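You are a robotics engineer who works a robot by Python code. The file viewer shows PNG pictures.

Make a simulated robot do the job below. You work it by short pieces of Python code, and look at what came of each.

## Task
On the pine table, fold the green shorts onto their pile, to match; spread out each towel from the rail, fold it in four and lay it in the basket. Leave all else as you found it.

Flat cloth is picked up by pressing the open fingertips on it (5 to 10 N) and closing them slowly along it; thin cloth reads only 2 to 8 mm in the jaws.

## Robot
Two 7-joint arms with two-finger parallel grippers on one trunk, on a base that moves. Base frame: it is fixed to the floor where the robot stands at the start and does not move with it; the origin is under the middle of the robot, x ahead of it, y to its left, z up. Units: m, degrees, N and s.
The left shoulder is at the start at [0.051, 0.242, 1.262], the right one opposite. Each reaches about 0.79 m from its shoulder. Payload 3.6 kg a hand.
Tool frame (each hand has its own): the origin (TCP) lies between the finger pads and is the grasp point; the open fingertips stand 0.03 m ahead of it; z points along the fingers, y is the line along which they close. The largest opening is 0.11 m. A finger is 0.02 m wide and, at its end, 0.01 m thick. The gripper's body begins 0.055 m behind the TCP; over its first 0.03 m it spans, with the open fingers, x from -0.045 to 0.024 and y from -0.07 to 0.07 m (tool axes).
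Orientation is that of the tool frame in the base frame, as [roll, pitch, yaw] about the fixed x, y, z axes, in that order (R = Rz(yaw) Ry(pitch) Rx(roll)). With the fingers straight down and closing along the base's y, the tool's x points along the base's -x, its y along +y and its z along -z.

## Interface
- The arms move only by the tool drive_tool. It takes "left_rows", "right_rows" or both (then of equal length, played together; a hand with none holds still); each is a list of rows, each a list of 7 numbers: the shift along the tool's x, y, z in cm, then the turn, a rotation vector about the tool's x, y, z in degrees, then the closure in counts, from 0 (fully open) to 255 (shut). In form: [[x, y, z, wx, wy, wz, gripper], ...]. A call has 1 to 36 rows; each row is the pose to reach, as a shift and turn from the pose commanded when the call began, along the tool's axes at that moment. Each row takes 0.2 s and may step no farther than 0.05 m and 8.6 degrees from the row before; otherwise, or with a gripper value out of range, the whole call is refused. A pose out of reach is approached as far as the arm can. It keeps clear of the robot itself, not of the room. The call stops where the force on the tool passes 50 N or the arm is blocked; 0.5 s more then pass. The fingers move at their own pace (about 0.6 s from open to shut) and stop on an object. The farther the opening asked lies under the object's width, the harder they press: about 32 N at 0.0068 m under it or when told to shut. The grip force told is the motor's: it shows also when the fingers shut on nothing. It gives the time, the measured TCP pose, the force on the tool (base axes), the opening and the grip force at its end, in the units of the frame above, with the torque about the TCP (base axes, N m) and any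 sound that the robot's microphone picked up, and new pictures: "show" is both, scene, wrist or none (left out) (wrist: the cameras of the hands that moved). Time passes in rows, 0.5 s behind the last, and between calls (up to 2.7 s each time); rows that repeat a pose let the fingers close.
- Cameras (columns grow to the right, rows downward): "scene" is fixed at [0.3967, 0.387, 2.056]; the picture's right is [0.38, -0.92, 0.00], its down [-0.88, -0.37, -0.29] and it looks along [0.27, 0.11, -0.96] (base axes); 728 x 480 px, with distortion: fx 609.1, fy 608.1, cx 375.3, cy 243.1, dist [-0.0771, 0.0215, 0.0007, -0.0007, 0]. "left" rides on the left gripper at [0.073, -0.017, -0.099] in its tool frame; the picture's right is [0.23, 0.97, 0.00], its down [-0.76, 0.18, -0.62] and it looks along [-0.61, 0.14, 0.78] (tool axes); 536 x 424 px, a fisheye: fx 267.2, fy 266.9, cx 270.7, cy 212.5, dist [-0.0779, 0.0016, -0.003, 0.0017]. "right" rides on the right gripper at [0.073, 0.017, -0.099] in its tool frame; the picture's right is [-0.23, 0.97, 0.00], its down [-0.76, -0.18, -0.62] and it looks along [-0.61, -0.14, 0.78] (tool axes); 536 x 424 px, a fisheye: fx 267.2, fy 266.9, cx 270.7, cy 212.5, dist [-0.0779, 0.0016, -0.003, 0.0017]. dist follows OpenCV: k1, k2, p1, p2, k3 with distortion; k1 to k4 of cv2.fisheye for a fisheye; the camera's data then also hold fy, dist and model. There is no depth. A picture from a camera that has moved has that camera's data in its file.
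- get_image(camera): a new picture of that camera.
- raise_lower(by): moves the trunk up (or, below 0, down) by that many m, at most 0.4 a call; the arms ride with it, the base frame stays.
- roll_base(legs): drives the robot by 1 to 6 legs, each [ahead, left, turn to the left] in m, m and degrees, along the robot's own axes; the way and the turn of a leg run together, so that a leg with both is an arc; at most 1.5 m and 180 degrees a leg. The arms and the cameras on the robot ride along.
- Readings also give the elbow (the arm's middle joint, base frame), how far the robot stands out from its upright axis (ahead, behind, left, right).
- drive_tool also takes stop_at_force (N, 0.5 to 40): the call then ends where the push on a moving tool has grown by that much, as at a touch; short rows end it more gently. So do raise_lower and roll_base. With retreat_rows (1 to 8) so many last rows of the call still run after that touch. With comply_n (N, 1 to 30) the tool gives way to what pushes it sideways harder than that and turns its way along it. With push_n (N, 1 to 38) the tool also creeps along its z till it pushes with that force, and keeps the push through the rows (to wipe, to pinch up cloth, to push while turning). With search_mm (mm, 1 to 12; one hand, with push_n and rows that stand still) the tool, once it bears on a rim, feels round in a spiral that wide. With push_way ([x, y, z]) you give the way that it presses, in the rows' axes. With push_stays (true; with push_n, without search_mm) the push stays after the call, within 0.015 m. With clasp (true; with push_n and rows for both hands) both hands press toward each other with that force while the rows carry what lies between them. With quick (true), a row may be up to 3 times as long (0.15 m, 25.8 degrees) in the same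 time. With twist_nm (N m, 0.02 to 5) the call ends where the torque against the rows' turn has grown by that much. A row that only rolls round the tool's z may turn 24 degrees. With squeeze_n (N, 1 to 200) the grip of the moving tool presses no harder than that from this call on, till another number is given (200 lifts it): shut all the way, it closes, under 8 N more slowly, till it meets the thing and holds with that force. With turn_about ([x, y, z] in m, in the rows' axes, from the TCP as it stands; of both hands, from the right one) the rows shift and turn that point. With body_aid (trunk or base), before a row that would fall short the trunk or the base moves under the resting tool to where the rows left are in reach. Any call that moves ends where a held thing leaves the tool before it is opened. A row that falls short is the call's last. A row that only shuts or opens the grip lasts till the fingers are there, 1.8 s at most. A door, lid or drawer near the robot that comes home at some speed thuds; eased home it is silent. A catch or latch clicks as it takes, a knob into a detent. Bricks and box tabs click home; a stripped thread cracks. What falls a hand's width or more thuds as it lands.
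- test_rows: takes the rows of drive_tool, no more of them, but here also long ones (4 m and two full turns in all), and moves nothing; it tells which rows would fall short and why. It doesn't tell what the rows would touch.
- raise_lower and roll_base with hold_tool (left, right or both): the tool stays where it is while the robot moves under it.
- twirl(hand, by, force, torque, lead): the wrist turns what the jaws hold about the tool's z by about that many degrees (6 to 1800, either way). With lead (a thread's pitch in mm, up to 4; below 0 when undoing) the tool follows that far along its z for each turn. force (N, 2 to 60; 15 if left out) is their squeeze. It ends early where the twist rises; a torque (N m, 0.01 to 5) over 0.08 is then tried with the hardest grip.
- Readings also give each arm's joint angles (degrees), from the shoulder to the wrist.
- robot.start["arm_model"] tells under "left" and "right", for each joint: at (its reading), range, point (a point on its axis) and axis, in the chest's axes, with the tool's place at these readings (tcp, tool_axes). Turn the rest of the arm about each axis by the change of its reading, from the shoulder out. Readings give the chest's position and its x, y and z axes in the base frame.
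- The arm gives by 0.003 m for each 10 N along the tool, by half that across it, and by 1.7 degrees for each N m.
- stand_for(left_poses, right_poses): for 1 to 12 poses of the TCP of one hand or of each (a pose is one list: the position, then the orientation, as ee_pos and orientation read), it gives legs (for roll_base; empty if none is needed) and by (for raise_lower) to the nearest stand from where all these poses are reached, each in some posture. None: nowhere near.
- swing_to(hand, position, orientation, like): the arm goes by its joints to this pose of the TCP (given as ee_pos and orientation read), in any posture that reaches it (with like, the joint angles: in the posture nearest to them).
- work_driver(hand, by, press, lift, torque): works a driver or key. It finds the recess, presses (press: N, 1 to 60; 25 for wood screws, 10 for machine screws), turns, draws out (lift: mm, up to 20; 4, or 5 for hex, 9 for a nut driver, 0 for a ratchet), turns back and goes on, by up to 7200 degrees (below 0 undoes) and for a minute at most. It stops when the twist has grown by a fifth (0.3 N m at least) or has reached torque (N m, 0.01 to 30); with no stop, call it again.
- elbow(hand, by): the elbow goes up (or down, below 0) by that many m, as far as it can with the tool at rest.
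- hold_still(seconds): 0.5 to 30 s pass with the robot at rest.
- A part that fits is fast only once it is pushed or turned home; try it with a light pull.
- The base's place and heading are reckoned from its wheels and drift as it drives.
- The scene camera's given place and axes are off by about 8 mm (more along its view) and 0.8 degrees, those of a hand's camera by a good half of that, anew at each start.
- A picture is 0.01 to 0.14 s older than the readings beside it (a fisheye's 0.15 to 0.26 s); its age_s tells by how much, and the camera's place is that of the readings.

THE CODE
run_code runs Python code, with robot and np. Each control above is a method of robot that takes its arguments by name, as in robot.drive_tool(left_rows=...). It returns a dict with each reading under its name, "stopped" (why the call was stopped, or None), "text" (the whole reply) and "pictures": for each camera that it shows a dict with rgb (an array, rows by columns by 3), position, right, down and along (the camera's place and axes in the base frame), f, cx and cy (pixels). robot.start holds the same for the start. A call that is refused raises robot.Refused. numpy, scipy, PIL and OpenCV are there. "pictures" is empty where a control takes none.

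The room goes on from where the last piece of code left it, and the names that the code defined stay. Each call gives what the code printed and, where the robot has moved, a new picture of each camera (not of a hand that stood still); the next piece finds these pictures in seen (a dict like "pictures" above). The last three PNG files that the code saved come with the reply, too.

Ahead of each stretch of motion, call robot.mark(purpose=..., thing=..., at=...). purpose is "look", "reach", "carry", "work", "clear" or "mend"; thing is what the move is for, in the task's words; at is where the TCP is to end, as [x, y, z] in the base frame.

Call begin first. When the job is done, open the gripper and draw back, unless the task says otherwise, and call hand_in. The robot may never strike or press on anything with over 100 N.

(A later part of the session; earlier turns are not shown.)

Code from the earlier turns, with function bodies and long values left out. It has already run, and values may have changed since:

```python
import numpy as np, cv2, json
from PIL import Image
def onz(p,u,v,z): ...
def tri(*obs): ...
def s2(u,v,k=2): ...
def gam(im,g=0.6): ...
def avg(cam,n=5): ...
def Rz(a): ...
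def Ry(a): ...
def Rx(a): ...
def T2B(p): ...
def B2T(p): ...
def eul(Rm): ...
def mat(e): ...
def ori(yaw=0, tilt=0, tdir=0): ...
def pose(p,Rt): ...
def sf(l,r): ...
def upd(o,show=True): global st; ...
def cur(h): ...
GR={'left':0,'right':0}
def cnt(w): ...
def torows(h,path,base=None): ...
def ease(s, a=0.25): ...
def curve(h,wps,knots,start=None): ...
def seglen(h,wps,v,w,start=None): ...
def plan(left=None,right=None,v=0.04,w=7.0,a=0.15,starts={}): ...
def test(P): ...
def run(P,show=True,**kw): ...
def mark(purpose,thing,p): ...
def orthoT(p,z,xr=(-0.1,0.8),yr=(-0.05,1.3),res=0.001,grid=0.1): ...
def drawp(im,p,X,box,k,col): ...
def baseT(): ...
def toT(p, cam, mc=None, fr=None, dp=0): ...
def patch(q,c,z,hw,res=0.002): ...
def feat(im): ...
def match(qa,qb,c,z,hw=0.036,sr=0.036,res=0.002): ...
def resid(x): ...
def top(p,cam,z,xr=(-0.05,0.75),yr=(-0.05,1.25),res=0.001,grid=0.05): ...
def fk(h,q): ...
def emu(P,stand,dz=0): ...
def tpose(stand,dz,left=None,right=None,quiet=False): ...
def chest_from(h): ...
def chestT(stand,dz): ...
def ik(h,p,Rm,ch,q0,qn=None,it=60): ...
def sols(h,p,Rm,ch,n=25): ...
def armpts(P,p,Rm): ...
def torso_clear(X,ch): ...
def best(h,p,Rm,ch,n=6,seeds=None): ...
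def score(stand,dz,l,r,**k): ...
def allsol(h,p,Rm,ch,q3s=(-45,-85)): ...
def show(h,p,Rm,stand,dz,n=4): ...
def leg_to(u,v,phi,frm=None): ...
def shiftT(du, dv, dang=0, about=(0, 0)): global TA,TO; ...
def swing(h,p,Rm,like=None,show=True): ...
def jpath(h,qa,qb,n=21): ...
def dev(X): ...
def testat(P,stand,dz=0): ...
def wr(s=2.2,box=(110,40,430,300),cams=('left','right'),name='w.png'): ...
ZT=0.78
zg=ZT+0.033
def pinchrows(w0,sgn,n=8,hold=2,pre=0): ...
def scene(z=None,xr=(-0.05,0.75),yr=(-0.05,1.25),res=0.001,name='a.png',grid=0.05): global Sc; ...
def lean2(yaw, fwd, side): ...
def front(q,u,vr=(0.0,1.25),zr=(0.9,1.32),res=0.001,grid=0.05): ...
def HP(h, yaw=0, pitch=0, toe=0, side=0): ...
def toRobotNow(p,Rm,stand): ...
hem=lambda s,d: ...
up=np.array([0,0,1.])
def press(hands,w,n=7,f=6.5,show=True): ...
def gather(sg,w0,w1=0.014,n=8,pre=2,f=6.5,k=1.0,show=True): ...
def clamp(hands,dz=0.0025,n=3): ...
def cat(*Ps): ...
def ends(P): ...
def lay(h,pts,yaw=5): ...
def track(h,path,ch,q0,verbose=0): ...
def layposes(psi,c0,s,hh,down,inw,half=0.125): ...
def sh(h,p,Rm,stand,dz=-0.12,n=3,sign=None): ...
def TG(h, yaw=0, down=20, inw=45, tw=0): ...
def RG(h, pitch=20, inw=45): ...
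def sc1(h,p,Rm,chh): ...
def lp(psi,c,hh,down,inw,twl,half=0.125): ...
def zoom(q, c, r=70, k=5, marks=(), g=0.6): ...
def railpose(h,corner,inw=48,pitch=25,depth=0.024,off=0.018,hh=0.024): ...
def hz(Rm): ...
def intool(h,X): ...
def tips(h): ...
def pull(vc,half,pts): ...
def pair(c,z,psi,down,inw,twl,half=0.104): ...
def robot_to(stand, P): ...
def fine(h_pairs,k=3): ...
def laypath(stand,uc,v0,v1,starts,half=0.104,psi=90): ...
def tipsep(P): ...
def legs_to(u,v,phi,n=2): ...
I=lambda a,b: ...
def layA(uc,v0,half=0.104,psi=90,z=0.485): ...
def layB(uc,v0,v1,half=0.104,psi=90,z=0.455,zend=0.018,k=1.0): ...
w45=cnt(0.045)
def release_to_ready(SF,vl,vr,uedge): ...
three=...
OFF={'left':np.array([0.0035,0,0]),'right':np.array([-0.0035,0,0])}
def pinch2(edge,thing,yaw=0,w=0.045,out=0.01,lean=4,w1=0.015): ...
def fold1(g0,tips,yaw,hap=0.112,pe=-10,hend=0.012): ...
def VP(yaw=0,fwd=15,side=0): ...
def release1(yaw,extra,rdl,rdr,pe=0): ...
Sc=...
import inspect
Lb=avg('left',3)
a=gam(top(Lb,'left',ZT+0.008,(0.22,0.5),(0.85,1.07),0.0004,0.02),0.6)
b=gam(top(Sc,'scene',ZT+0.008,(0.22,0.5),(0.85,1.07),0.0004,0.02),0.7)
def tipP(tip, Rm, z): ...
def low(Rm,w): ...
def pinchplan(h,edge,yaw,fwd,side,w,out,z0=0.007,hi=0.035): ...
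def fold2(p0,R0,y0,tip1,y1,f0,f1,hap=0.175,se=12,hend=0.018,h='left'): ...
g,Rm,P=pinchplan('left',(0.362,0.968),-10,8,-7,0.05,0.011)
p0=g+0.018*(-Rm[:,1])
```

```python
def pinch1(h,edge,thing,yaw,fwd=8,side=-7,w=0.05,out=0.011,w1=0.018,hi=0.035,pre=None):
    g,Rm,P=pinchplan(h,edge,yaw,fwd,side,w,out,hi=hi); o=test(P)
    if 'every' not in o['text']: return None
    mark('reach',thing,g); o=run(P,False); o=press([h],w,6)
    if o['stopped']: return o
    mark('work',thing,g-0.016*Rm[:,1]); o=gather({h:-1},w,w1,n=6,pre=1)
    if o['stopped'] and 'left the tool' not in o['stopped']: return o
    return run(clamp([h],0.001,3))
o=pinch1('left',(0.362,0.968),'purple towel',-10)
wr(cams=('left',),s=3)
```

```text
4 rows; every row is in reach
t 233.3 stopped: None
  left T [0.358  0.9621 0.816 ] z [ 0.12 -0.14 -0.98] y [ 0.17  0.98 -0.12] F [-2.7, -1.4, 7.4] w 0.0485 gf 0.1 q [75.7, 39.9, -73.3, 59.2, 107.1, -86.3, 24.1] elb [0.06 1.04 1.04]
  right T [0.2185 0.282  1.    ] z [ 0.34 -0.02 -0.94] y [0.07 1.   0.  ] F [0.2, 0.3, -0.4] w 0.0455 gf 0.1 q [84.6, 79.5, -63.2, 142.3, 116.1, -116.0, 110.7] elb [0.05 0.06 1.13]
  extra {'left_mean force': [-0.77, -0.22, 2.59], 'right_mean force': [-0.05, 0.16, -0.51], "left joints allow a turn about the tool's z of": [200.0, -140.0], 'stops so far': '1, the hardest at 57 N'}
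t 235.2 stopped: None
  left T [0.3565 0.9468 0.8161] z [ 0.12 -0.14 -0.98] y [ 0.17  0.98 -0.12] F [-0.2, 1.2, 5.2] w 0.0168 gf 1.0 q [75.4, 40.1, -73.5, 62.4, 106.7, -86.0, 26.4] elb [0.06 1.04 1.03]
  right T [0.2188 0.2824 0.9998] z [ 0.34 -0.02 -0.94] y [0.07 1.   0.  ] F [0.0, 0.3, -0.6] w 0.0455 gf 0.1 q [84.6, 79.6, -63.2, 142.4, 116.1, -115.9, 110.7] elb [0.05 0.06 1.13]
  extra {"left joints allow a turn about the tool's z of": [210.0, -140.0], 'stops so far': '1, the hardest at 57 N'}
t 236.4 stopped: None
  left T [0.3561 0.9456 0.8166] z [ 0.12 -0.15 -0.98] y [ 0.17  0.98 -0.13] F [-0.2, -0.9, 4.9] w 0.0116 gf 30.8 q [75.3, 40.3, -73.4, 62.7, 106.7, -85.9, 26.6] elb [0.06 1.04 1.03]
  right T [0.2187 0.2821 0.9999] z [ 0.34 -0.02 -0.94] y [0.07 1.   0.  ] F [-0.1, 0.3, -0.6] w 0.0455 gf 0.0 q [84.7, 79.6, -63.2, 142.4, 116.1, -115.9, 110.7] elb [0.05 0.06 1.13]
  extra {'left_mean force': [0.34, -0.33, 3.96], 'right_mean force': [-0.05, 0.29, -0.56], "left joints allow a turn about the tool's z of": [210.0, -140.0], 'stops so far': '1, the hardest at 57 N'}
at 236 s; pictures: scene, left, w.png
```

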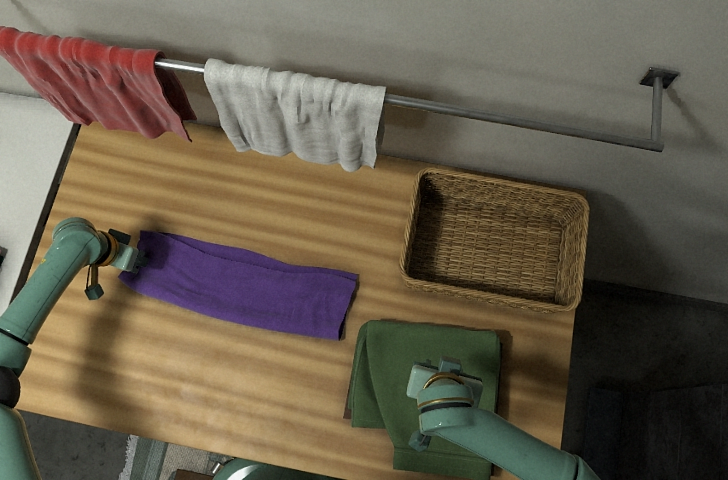

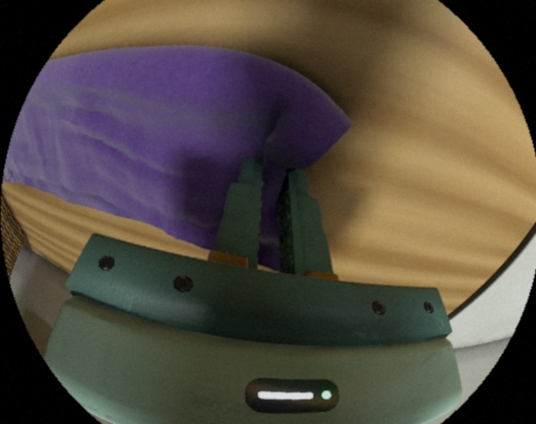

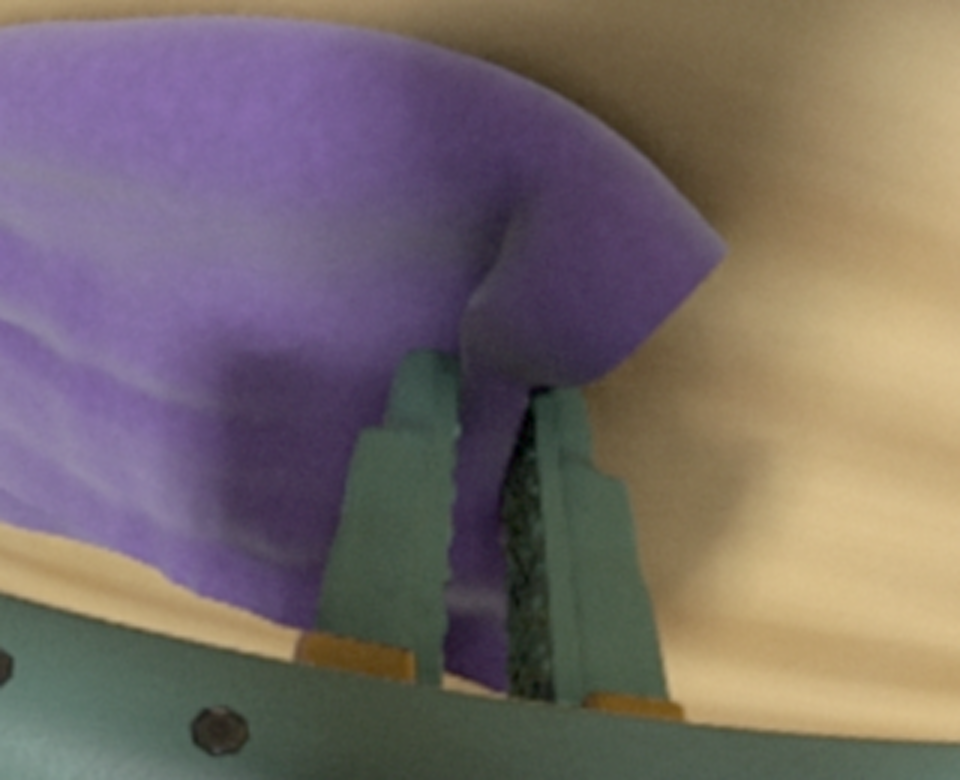

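```python
p,Rm=cur('left'); F=fold2(p,Rm,-10,(0.338,0.497),3,8,18,se=0); o=test(F)
n=len(F['left']); k=int(n*0.68)
mark('work','purple towel',F['left'][-1][0])
o=run({'left':F['left'][:k]})
scene(name='s.png',xr=(0.1,0.6),yr=(0.35,1.1))
```

```text
20 rows; every row is in reach
t 240.1 stopped: None
  left T [0.3399 0.636  0.9514] z [ 0.25  0.   -0.97] y [0.02 1.   0.01] F [0.0, 0.2, 0.1] w 0.0112 gf 30.4 q [97.4, 13.8, -88.1, 86.7, 105.4, -100.6, 95.8] elb [0.15 0.91 1.12]
  right T [0.2194 0.2825 0.9997] z [ 0.34 -0.02 -0.94] y [0.07 1.   0.  ] F [0.0, 0.0, -0.2] w 0.0455 gf 0.1 q [84.7, 79.5, -63.2, 142.4, 116.1, -116.0, 110.7] elb [0.05 0.06 1.13]
  extra {"left joints allow a turn about the tool's z of": [280.0, -110.0], 'stops so far': '1, the hardest at 57 N'}
at 240 s; pictures: scene, left, s.png
```

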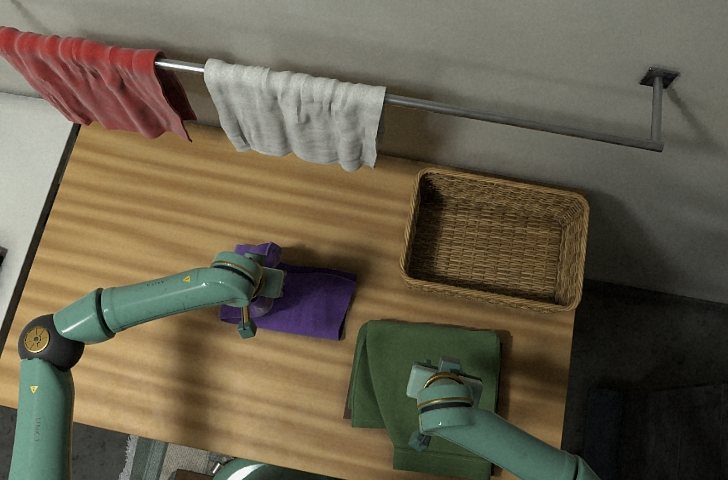

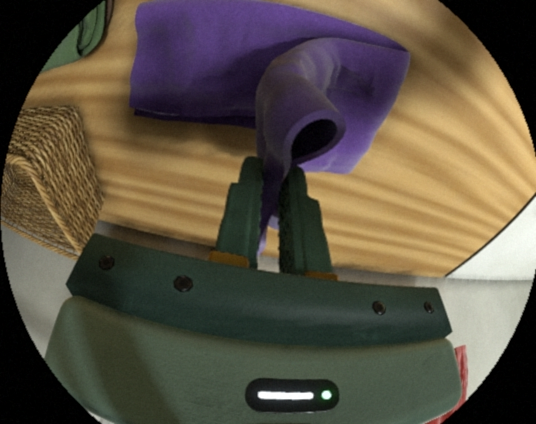

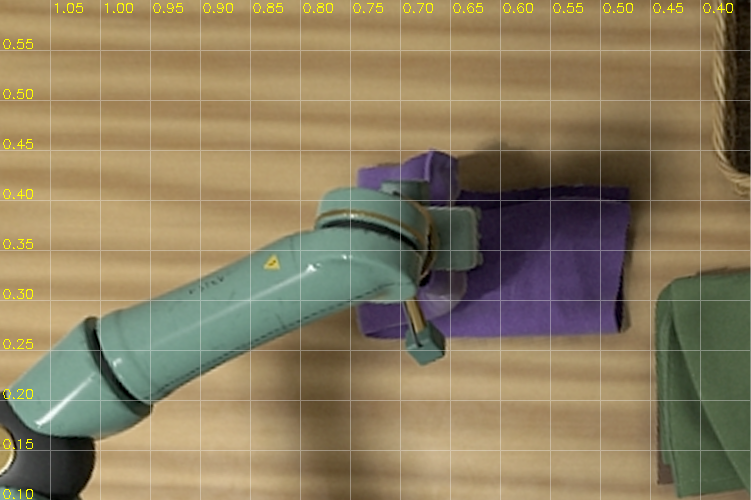

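```python
def release2(yaw,fwd,park,h='left',start=None):
    p,Rm=(start or cur(h))[:2]; f=Rz(yaw)@[0,-1,0]; s=(p,Rm,255)
    W=[(p+0.003*f-0.001*up,Rm,cnt(0.028)),(p+0.026*f+0.003*up,VP(yaw,fwd,-3),cnt(0.036)),(p+0.022*f+0.06*up,VP(yaw,fwd,-5),w45)]
    return W,s
rest={'left':F['left'][k:]}
e=rest['left'][-1]
W,s=release2(3,18,None,start=e)
A=plan(left=W,v=0.022,starts={'left':s},a=0.1)
eA=A['left'][-1]
hov=(np.array([0.335,0.712,0.905]),VP(0,10,-12),cnt(0.065))
pr,Rr=cur('right')
B=plan(left=[(np.array([0.31,0.66,0.98]),VP(0,18,-4)),(np.array([0.27,0.86,1.01]),VP(0,18,-4)),(np.array([0.24,1.0,1.02]),VP(0,18,-4),w45)],
       right=[(np.array([0.24,0.37,1.0]),VP(-3,18,-2)),(np.array([0.29,0.56,0.97]),VP(-1,14,-7)),hov],starts={'left':eA},v=0.042)
hold=lambda h,n:[(*cur(h),GR[h])]*n
full=cat({'left':rest['left']+A['left'],'right':hold('right',len(rest['left'])+len(A['left']))},B)
o=test(full)
print([round(float(np.linalg.norm(a[0]-b[0])),2) for a,b in zip(B['left'],B['right'])])
if 'every' in o['text']:
    o=run(rest)
    if not o['stopped']:
        mark('clear','purple towel',B['left'][-1][0]); o=run(A,False)
        print(o['stopped'])
        mark('reach','purple towel',hov[0]); o=run(B)
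    Lb=avg('left',3); Rb=avg('right',3); Sc=avg('scene',3); three((0.2,0.5),(0.42,0.82),ZT+0.014,0.0007)
```

```text
29 rows; every row is in reach
[0.25, 0.26, 0.27, 0.28, 0.29, 0.3, 0.3, 0.31, 0.31, 0.3, 0.3, 0.3, 0.31, 0.31, 0.32, 0.32, 0.32]
t 242.2 stopped: None
  left T [0.3289 0.4992 0.8307] z [ 0.31  0.02 -0.95] y [-0.05  1.    0.  ] F [0.1, 1.2, 2.3] w 0.0112 gf 30.0 q [85.7, -11.4, -96.6, 63.8, 87.1, -88.3, 101.7] elb [0.15 0.78 1.05]
  right T [0.2193 0.2827 0.9999] z [ 0.34 -0.02 -0.94] y [0.07 1.   0.  ] F [-0.1, 0.5, -0.4] w 0.0455 gf 0.0 q [84.7, 79.5, -63.2, 142.4, 116.1, -116.0, 110.8] elb [0.05 0.06 1.13]
  extra {"left joints allow a turn about the tool's z of": [270.0, -70.0], 'stops so far': '1, the hardest at 57 N'}
None
t 249.4 stopped: None
  left T [0.2381 1.     1.019 ] z [ 0.31 -0.06 -0.95] y [-0.01  1.   -0.07] F [-0.2, -0.3, 0.1] w 0.0455 gf 0.1 q [94.0, 75.2, -74.6, 107.5, 117.7, -96.7, 54.8] elb [-0.08  1.13  1.13]
  right T [0.3359 0.7103 0.9033] z [ 0.18 -0.2  -0.96] y [ 0.    0.98 -0.2 ] F [0.1, 0.2, 0.1] w 0.0637 gf 0.1 q [88.3, -21.1, -80.2, 38.7, 98.7, -120.9, 106.1] elb [0.17 0.52 1.08]
  extra {"left joints allow a turn about the tool's z of": [240.0, -110.0], "right joints allow a turn about the tool's z of": [60.0, -290.0], 'stops so far': '1, the hardest at 57 N'}
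at 249 s; pictures: scene, right, left, a.png
```

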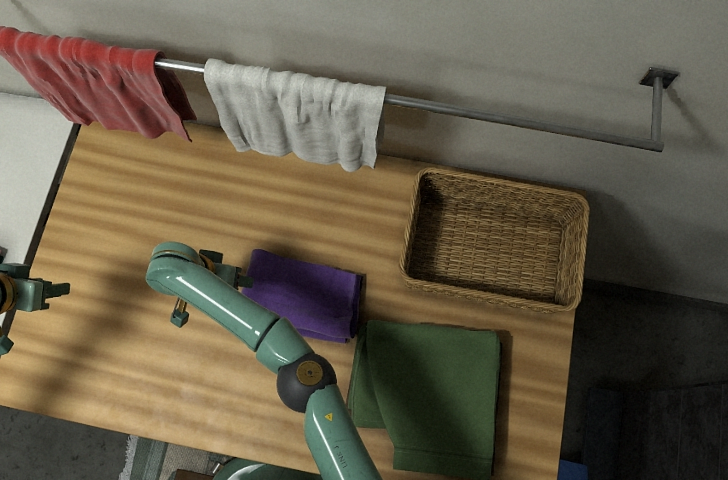

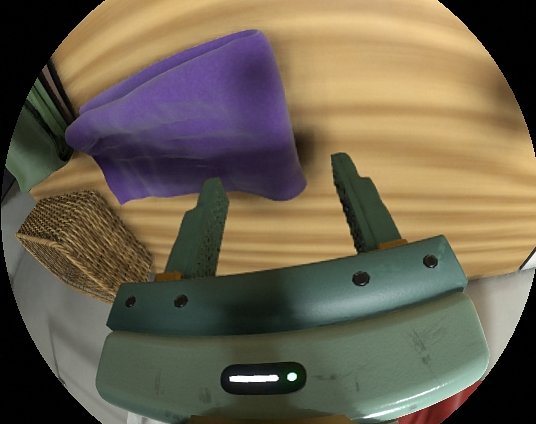

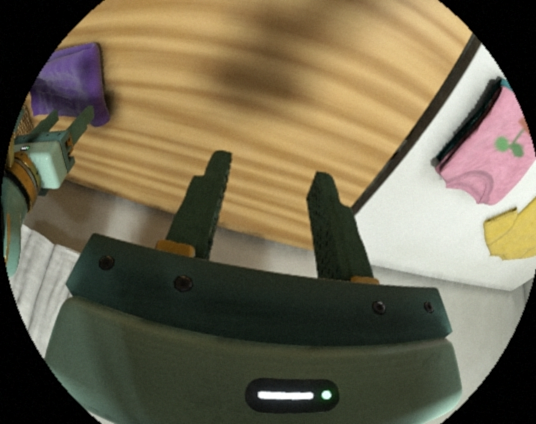

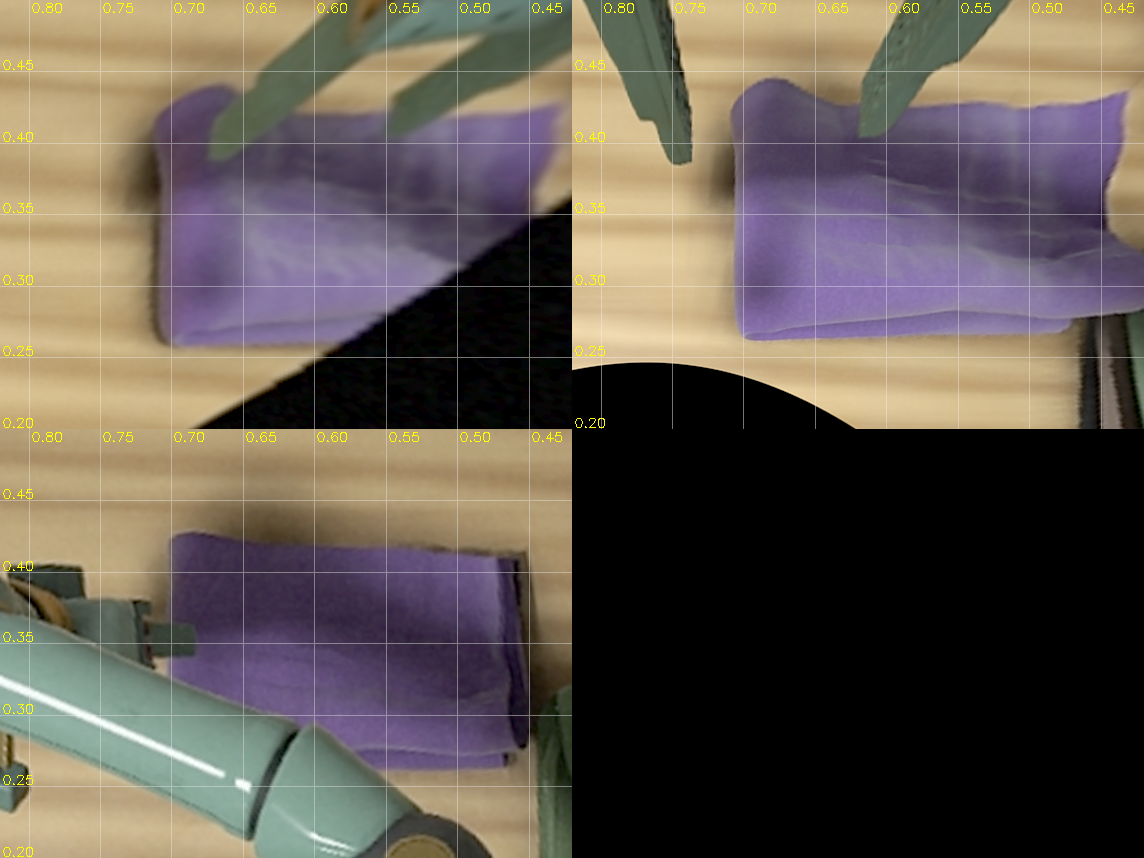

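```python
qS,qR,qL=toT(Sc,'scene'),toT(Rb,'right'),toT(Lb,'left')
Image.fromarray(np.hstack([zoom(qS,(0.34,0.5,0.80),r=55,k=6),zoom(qR,(0.33,0.49,0.80),r=55,k=6)])).save('a.png')
Image.fromarray(np.hstack([zoom(qR,(0.34,0.70,0.80),r=110,k=3),zoom(qL,(0.34,0.68,0.80),r=55,k=6)])).save('b.png')
```

```text
crop origin 281 248 k 6
crop origin 49 92 k 6
crop origin 169 7 k 3
crop origin 34 30 k 6
at 249 s; pictures: a.png, b.png
```

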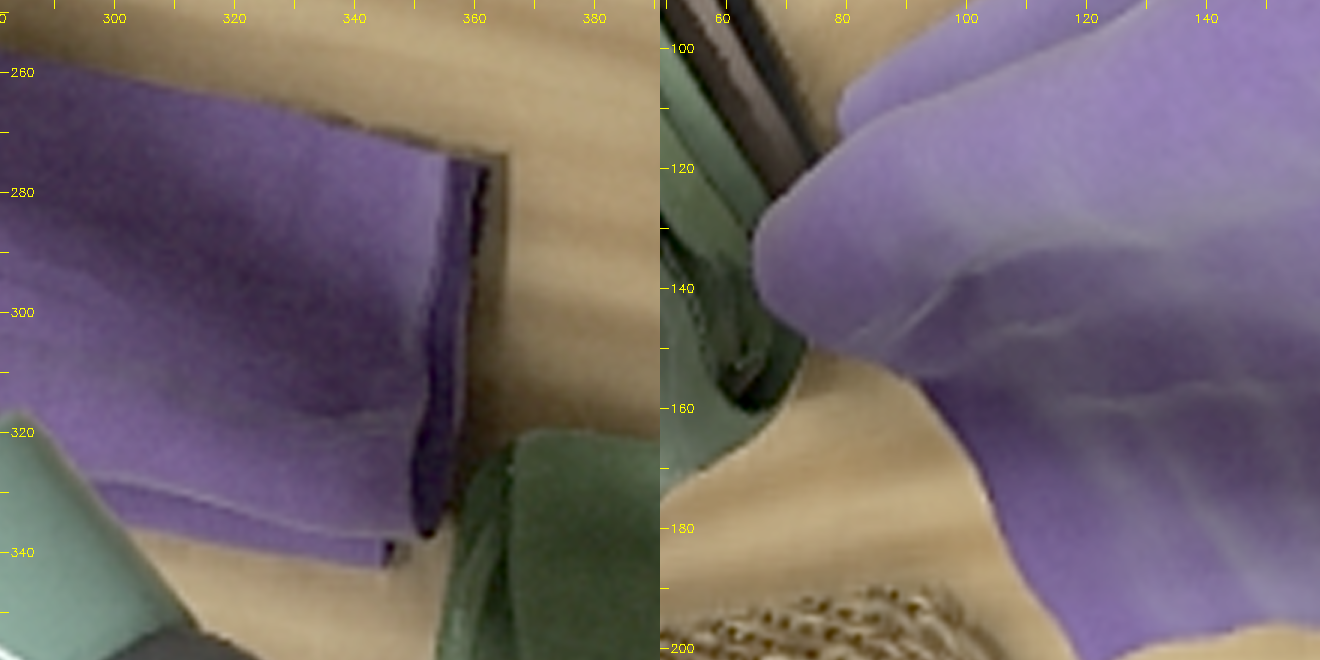

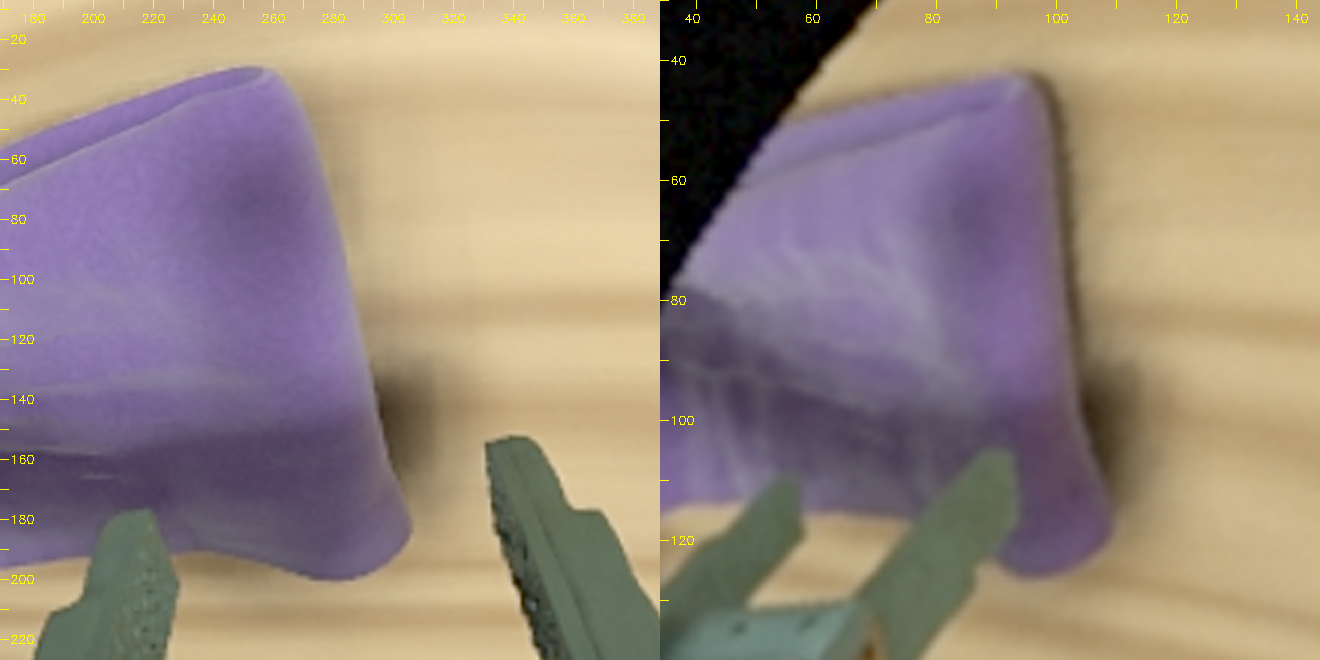

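```python
def carry(p0,R0,yaw=0,zt=0.37,uc=0.508,v0=0.125,h='right'):
    a=(p0+0.03*R0[:,2]-0.0035*R0[:,1])[:2]; W=[]
    for u,v,z,fw,sd in((a[0],a[1]-0.025,0.09,12,-10),(a[0]+0.005,a[1]-0.12,0.24,18,-6),(max(a[0],0.37),0.40,zt-0.01,24,-4),(0.46,0.23,zt,28,-4),(uc,v0+0.015,zt-0.02,30,-4)):
        Rm=VP(yaw,fw,sd); W.append((tipP((u,v),Rm,z),Rm,255))
    return plan(**{h:W},v=0.036,starts={h:(p0,R0,255)})
def laydown(s,uc=0.508,v0=0.125,v1=0.29,zf=0.01,zend=0.058,L=0.215,yaw=0,h='right'):
    W=[]
    for v,z,fw,sd in((v0,zf+L+0.04,28,-5),(v0+0.035,zf+L-0.012,26,-7),(v0+0.62*(v1-v0),zend+0.45*(zf+L-zend),24,-8),(v1,zend,22,-8)):
        Rm=VP(yaw,fw,sd); W.append((tipP((uc,v),Rm,z),Rm,255))
    return plan(**{h:W},v=0.026,starts={h:s})
g,Rm,P=pinchplan('right',(0.34,0.706),0,10,-12,0.056,0.011,hi=0.04)
p0=g-0.014*Rm[:,1]
C=carry(p0,Rm); D=laydown(C['right'][-1])
test(cat(P,C)); test(cat(P,C,D))
for p,Rm_,_ in D['right'][-4:]:
    print(p.round(3),'cam',(p+Rm_@[0.073,0.017,-0.099]).round(3),'body near',(p+Rm_@[0.024,0.07,-0.055]).round(3),(p+Rm_@[0.024,-0.07,-0.055]).round(3))
```

```text
29 rows; every row is in reach
45 rows; every row is in reach
[0.496 0.268 0.904] cam [0.39  0.293 0.964] body near [0.453 0.343 0.935] [0.453 0.204 0.955]
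[0.497 0.284 0.885] cam [0.391 0.309 0.946] body near [0.453 0.359 0.917] [0.453 0.22  0.936]
[0.497 0.294 0.873] cam [0.392 0.32  0.934] body near [0.454 0.369 0.904] [0.454 0.23  0.924]
[0.497 0.297 0.869] cam [0.392 0.323 0.93 ] body near [0.454 0.373 0.9  ] [0.454 0.234 0.92 ]
at 249 s; pictures: scene
```

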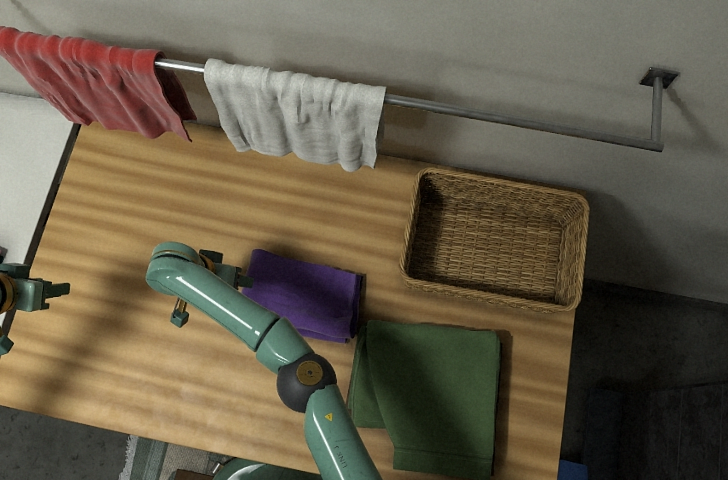

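```python
def carry(p0,R0,yaw=0,zt=0.37,uc=0.508,v0=0.125,h='right',fm=22):
    a=(p0+0.03*R0[:,2]-0.0035*R0[:,1])[:2]; W=[]
    for u,v,z,fw,sd in((a[0],a[1]-0.025,0.09,12,-10),(a[0]+0.005,a[1]-0.12,0.24,15,-6),(max(a[0],0.37),0.40,zt-0.01,fm-4,-4),(0.46,0.23,zt,fm,-4),(uc,v0+0.015,zt-0.02,fm+2,-4)):
        Rm=VP(yaw,fw,sd); W.append((tipP((u,v),Rm,z),Rm,255))
    return plan(**{h:W},v=0.036,starts={h:(p0,R0,255)})
def laydown(s,uc=0.508,v0=0.125,v1=0.285,zf=0.01,zend=0.058,L=0.215,yaw=0,h='right',fm=22,fe=14):
    W=[]
    for v,z,fw,sd in((v0,zf+L+0.04,fm,-5),(v0+0.035,zf+L-0.012,fm-2,-5),(v0+0.62*(v1-v0),zend+0.45*(zf+L-zend),(fm+fe)/2-1,-3),(v1,zend,fe,1)):
        Rm=VP(yaw,fw,sd); W.append((tipP((uc,v),Rm,z),Rm,255))
    return plan(**{h:W},v=0.026,starts={h:s})
for fm,fe in((22,14),(18,12),(15,10)):
    C=carry(p0,Rm,fm=fm); D=laydown(C['right'][-1],fm=fm,fe=fe)
    print(fm,fe); test(cat(P,C)); test(cat(P,C,D))
    p,Rm_,_=D['right'][-1]
    print(p.round(3),'cam',(p+Rm_@[0.073,0.017,-0.099]).round(3),'body near',(p+Rm_@[0.024,0.07,-0.055]).round(3))
```

```text
22 14
29 rows; every row is in reach
45 rows; every row is in reach
[0.501 0.288 0.87 ] cam [0.406 0.304 0.949] body near [0.464 0.357 0.919]
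18 12
29 rows; every row is in reach
45 rows; every row is in reach
[0.502 0.288 0.87 ] cam [0.41  0.304 0.952] body near [0.467 0.357 0.92 ]
15 10
29 rows; every row is in reach
45 rows; every row is in reach
[0.503 0.288 0.871] cam [0.414 0.304 0.956] body near [0.47  0.357 0.922]
at 249 s; pictures: scene
```

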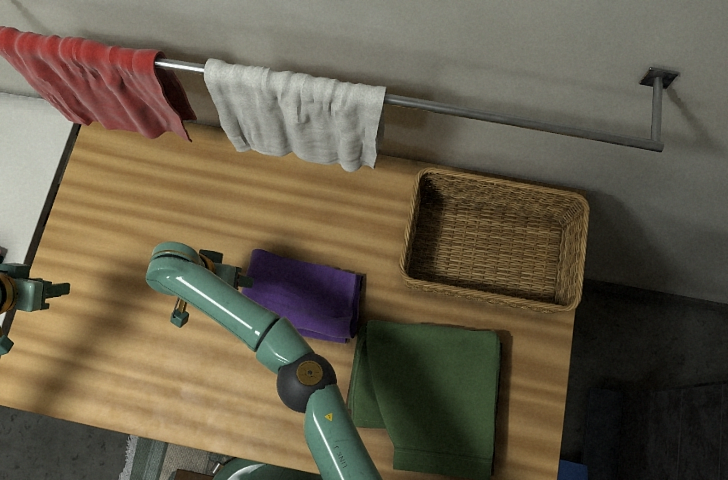

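```python
o=pinch1('right',(0.34,0.706),'purple towel',0,fwd=10,side=-12,w=0.056,out=0.011,w1=0.03,hi=0.04)
wr(cams=('right',),s=3)
```

```text
4 rows; every row is in reach
t 253.2 stopped: None
  left T [0.2378 0.9999 1.0191] z [ 0.31 -0.06 -0.95] y [-0.01  1.   -0.07] F [-0.2, -0.2, 0.3] w 0.0455 gf 0.0 q [93.9, 75.2, -74.6, 107.4, 117.6, -96.7, 54.8] elb [-0.08  1.13  1.13]
  right T [0.3374 0.698  0.8185] z [ 0.17 -0.2  -0.96] y [ 0.    0.98 -0.2 ] F [-2.5, 1.1, 7.2] w 0.0551 gf 0.8 q [80.1, -21.5, -83.9, 32.4, 87.7, -107.3, 97.2] elb [0.16 0.52 1.04]
  extra {'left_mean force': [-0.02, -0.2, 0.29], 'right_mean force': [-0.72, 0.87, 2.46], "right joints allow a turn about the tool's z of": [60.0, -280.0], 'stops so far': '1, the hardest at 57 N'}
t 255.1 stopped: None
  left T [0.238  1.0002 1.0191] z [ 0.31 -0.06 -0.95] y [-0.01  1.   -0.07] F [0.0, 0.0, 0.4] w 0.0455 gf 0.2 q [94.0, 75.2, -74.6, 107.5, 117.7, -96.7, 54.8] elb [-0.08  1.13  1.13]
  right T [0.3379 0.6868 0.8186] z [ 0.18 -0.21 -0.96] y [ 0.    0.98 -0.21] F [-0.4, 2.1, 5.1] w 0.029 gf 1.0 q [79.6, -17.8, -83.9, 38.9, 88.6, -110.2, 100.5] elb [0.17 0.51 1.04]
  extra {"right joints allow a turn about the tool's z of": [60.0, -280.0], 'stops so far': '1, the hardest at 57 N'}
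t 256.1 stopped: None
  left T [0.2377 1.     1.0192] z [ 0.31 -0.06 -0.95] y [-0.01  1.   -0.07] F [0.0, 0.0, 0.1] w 0.0455 gf 0.1 q [93.9, 75.2, -74.7, 107.4, 117.6, -96.7, 54.8] elb [-0.08  1.13  1.13]
  right T [0.3388 0.6854 0.8225] z [ 0.18 -0.21 -0.96] y [ 0.01  0.98 -0.21] F [0.6, 1.1, 12.7] w 0.0109 gf 31.8 q [79.9, -17.4, -83.6, 39.6, 88.9, -110.8, 101.3] elb [0.17 0.5  1.04]
  extra {'left_mean force': [0.0, -0.11, 0.25], 'right_mean force': [0.23, 1.72, 10.96], "right joints allow a turn about the tool's z of": [60.0, -280.0], 'stops so far': '1, the hardest at 57 N'}
at 257 s; pictures: scene, right, w.png
```

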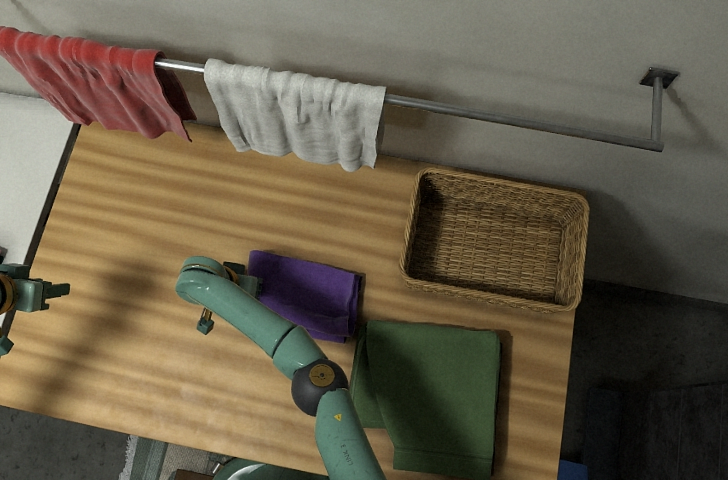

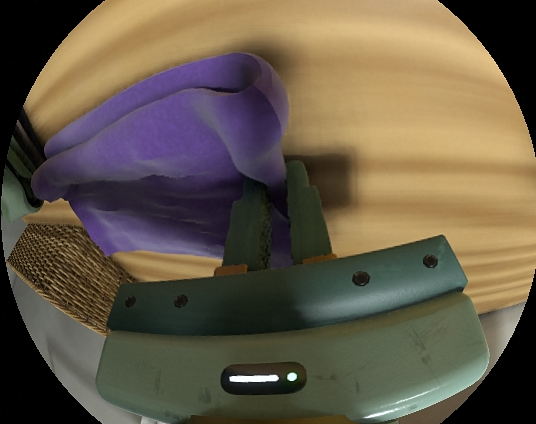

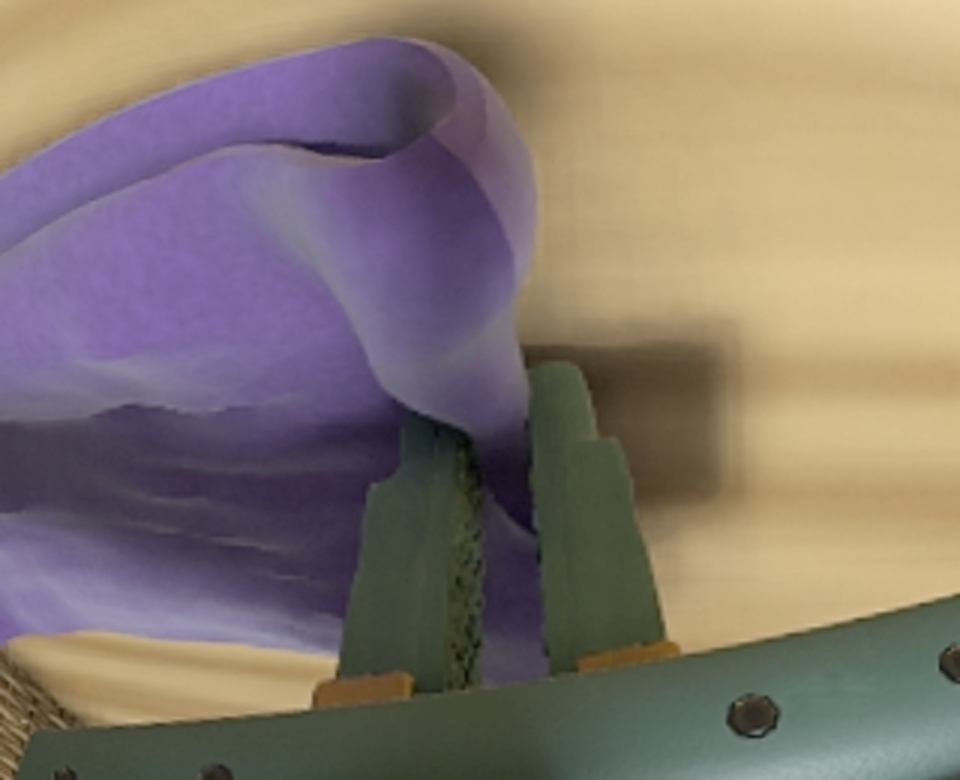

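```python
p,Rm=cur('right'); C=carry(p,Rm,zt=0.39,fm=15); o=test(C)
if 'every' in o['text']:
    mark('carry','purple towel',np.array([0.503,0.288,0.871])); o=run(C)
    Rb=avg('right',3); Sc=avg('scene',3); qS,qR=toT(Sc,'scene'),toT(Rb,'right')
    Image.fromarray(np.hstack([zoom(qS,(0.5,0.15,1.0),r=110,k=3),zoom(qR,(0.5,0.13,0.95),r=110,k=3)])).save('a.png')
```

```text
26 rows; every row is in reach
t 262.4 stopped: None
  left T [0.2384 0.9997 1.0193] z [ 0.31 -0.06 -0.95] y [-0.01  1.   -0.07] F [0.0, -0.2, 0.2] w 0.0455 gf 0.0 q [93.6, 75.2, -74.0, 107.5, 117.7, -97.0, 54.9] elb [-0.08  1.13  1.13]
  right T [0.5043 0.1495 1.1763] z [ 0.28 -0.08 -0.96] y [-0.01  1.   -0.08] F [0.1, 0.4, -1.3] w 0.0092 gf 28.3 q [122.2, 26.4, -72.7, 10.7, 104.1, -119.3, 28.6] elb [0.2  0.27 1.25]
  extra {"right joints allow a turn about the tool's z of": [0.0, 0.0], 'stops so far': '1, the hardest at 57 N'}
crop origin 426 121 k 3
crop origin 146 -58 k 3
at 264 s; pictures: scene, right, a.png
```

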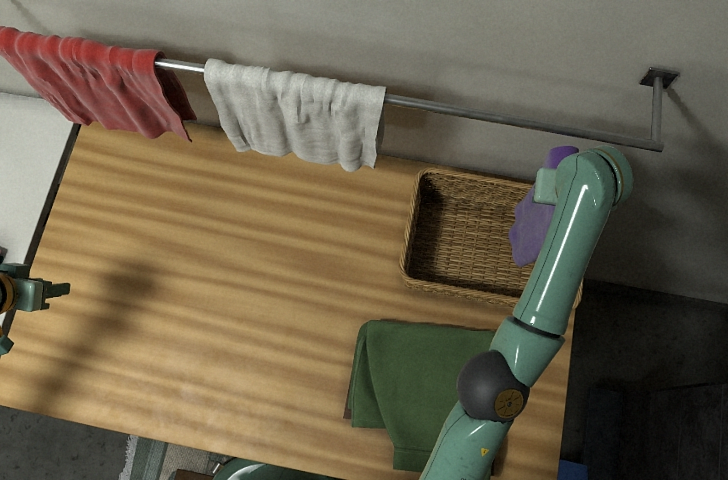

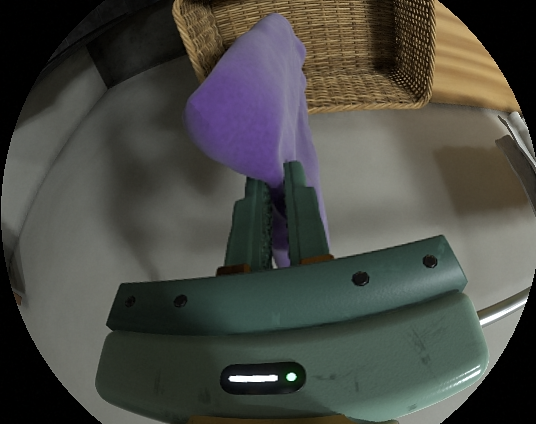

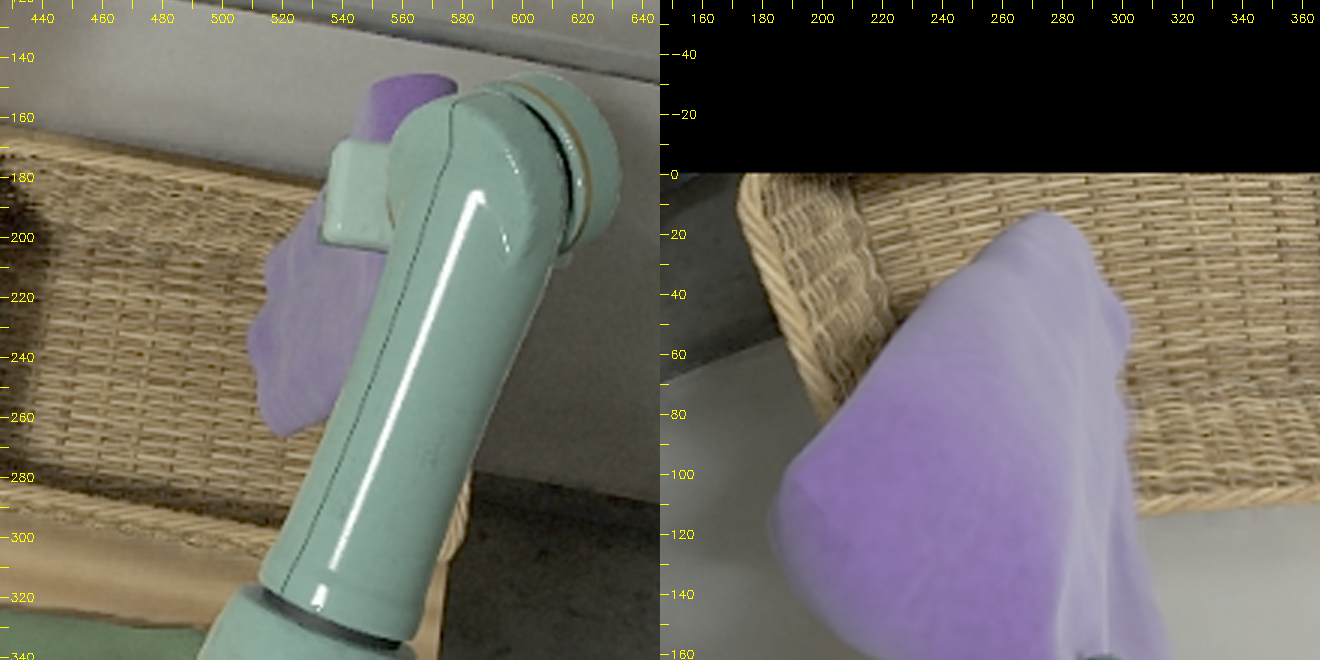

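```python
print(tri((qS,520,265),(qR,274,13)))
print(tri((qS,508,236),(qR,302,50)))
for z in (0.93,0.95): print(z,[onz(qS,*px,z).round(3) for px in((520,265),(513,255),(508,236),(514,210),(536,255))],[onz(qR,*px,z).round(3) for px in((274,13),(302,50),(302,85),(250,30))])
Image.fromarray(np.hstack([gam(top(Rb,'right',0.905,(0.33,0.7),(-0.03,0.45),0.0008,0.05),0.7),gam(top(Sc,'scene',0.905,(0.33,0.7),(-0.03,0.45),0.0008,0.05),0.8)])).save('a.png')
```

```text
(array([0.4538, 0.1593, 0.9306]), [0.003, 0.003])
(array([0.5138, 0.1846, 0.9196]), [0.0049, 0.0049])
0.93 [array([0.452, 0.157, 0.93 ]), array([0.469, 0.173, 0.93 ]), array([0.505, 0.187, 0.93 ]), array([0.56 , 0.181, 0.93 ]), array([0.477, 0.129, 0.93 ])] [array([0.456, 0.161, 0.93 ]), array([0.515, 0.184, 0.93 ]), array([0.569, 0.176, 0.93 ]), array([0.474, 0.128, 0.93 ])]
0.95 [array([0.446, 0.161, 0.95 ]), array([0.463, 0.176, 0.95 ]), array([0.498, 0.19 , 0.95 ]), array([0.552, 0.185, 0.95 ]), array([0.47 , 0.134, 0.95 ])] [array([0.453, 0.162, 0.95 ]), array([0.508, 0.183, 0.95 ]), array([0.558, 0.175, 0.95 ]), array([0.469, 0.131, 0.95 ])]
at 264 s; pictures: a.png
```

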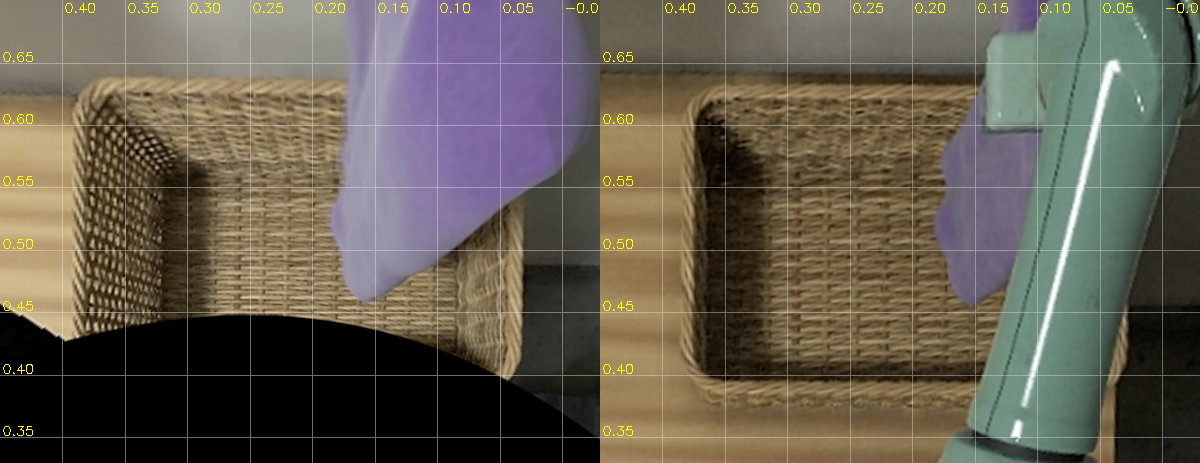

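```python
def laydown(s,uc=0.495,dz=0.0,v0=0.10,v1=0.305,zend=0.062,yaw=0,h='right'):
    W=[]
    for u,v,z,fw,sd in((uc+0.003,v0+0.012,0.315+dz,16,-8),(uc,v0,0.255+dz,15,-12),(uc,v0+0.035,0.228+dz,14,-14),(uc,v0+0.09,0.195+dz,13,-14),(uc+0.003,v1-0.045,0.125+dz,11,-8),(uc+0.006,v1,zend,10,2)):
        Rm=VP(yaw,fw,sd); W.append((tipP((u,v),Rm,z),Rm,255))
    return plan(**{h:W},v=0.026,starts={h:s})
D=laydown((*cur('right'),255)); o=test(D)
if 'every' in o['text']:
    mark('carry','purple towel',D['right'][-1][0]); o=run(D)
    Rb=avg('right',3); Sc=avg('scene',3)
    Image.fromarray(np.hstack([gam(top(Rb,'right',0.81,(0.33,0.7),(-0.03,0.45),0.0008,0.05),0.7),gam(top(Sc,'scene',0.81,(0.33,0.7),(-0.03,0.45),0.0008,0.05),0.8)])).save('a.png')
```

```text
19 rows; every row is in reach
t 268.9 stopped: None
  left T [0.2383 0.9998 1.0191] z [ 0.31 -0.06 -0.95] y [-0.01  1.   -0.07] F [0.0, -0.2, 0.1] w 0.0455 gf 0.1 q [94.4, 75.3, -74.8, 107.5, 117.9, -96.9, 54.9] elb [-0.08  1.13  1.13]
  right T [0.4969 0.3082 0.8766] z [ 0.18  0.04 -0.98] y [-0.    1.    0.04] F [-0.2, 0.1, -0.2] w 0.0089 gf 27.1 q [82.5, 34.5, -66.8, 55.3, 97.2, -99.0, 56.0] elb [0.2  0.23 1.06]
  extra {"right joints allow a turn about the tool's z of": [120.0, -220.0], 'stops so far': '1, the hardest at 57 N'}
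at 269 s; pictures: scene, right, a.png
```

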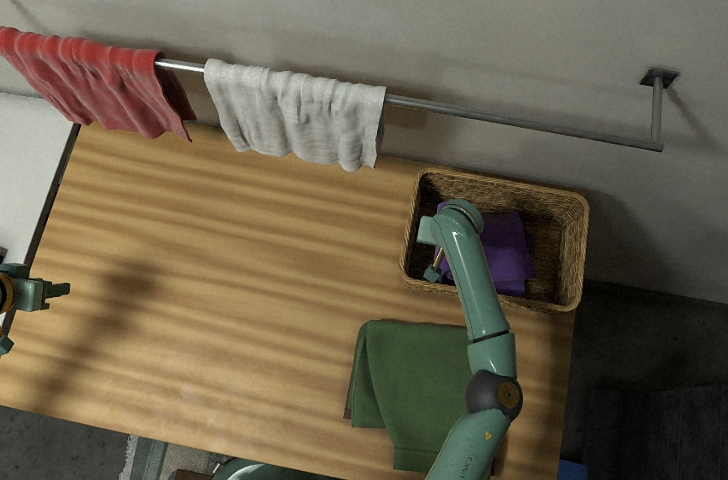

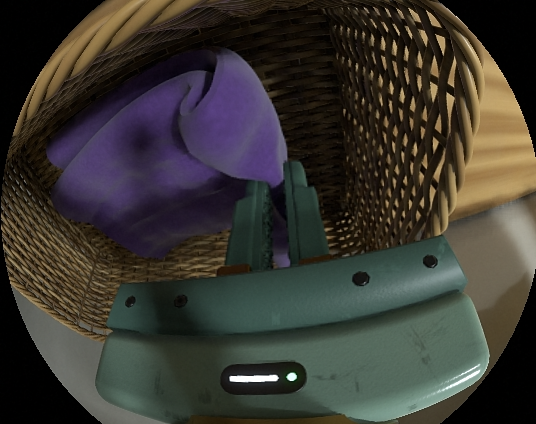

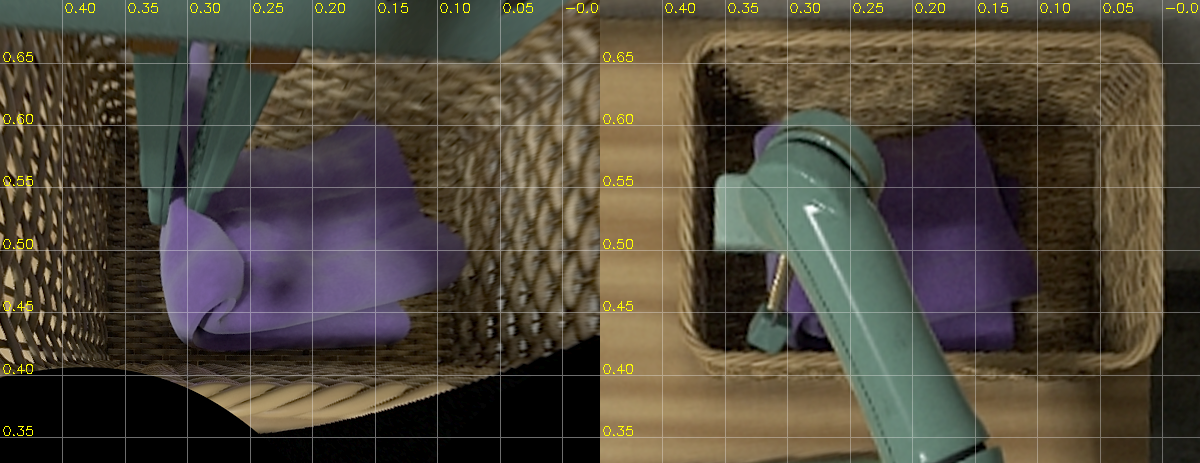

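```python
p,Rm=cur('right')
W=[(p+[0,0.002,0],Rm,cnt(0.028)),(p+[0,0.018,0.014],VP(0,10,4),cnt(0.03)),(p+[-0.005,0.024,0.06],VP(0,14,4),cnt(0.036)),(p+[-0.02,0.035,0.13],VP(8,24,6),w45)]
A=plan(right=W,v=0.022,a=0.1); o=test(A)
mark('clear','purple towel',A['right'][-1][0]); o=run(A)
Rb=avg('right',3); Sc=avg('scene',3)
Image.fromarray(np.hstack([gam(top(Rb,'right',0.805,(0.33,0.7),(-0.03,0.45),0.0007,0.05),0.6),gam(top(Sc,'scene',0.805,(0.33,0.7),(-0.03,0.45),0.0007,0.05),0.6)])).save('a.png')
```

```text
8 rows; every row is in reach
t 271.0 stopped: None
  left T [0.2383 1.     1.0191] z [ 0.31 -0.06 -0.95] y [-0.01  1.   -0.07] F [-0.1, -0.2, 0.3] w 0.0455 gf 0.0 q [94.1, 75.2, -74.9, 107.4, 117.6, -96.5, 54.7] elb [-0.08  1.13  1.13]
  right T [0.4777 0.3429 1.0078] z [ 0.39  0.15 -0.91] y [-0.13  0.99  0.1 ] F [0.4, 0.1, -0.7] w 0.0436 gf 0.0 q [89.2, 43.8, -63.9, 80.3, 100.8, -101.4, 64.7] elb [0.19 0.19 1.1 ]
  extra {"right joints allow a turn about the tool's z of": [110.0, -230.0], 'stops so far': '1, the hardest at 57 N'}
at 271 s; pictures: scene, right, a.png
```

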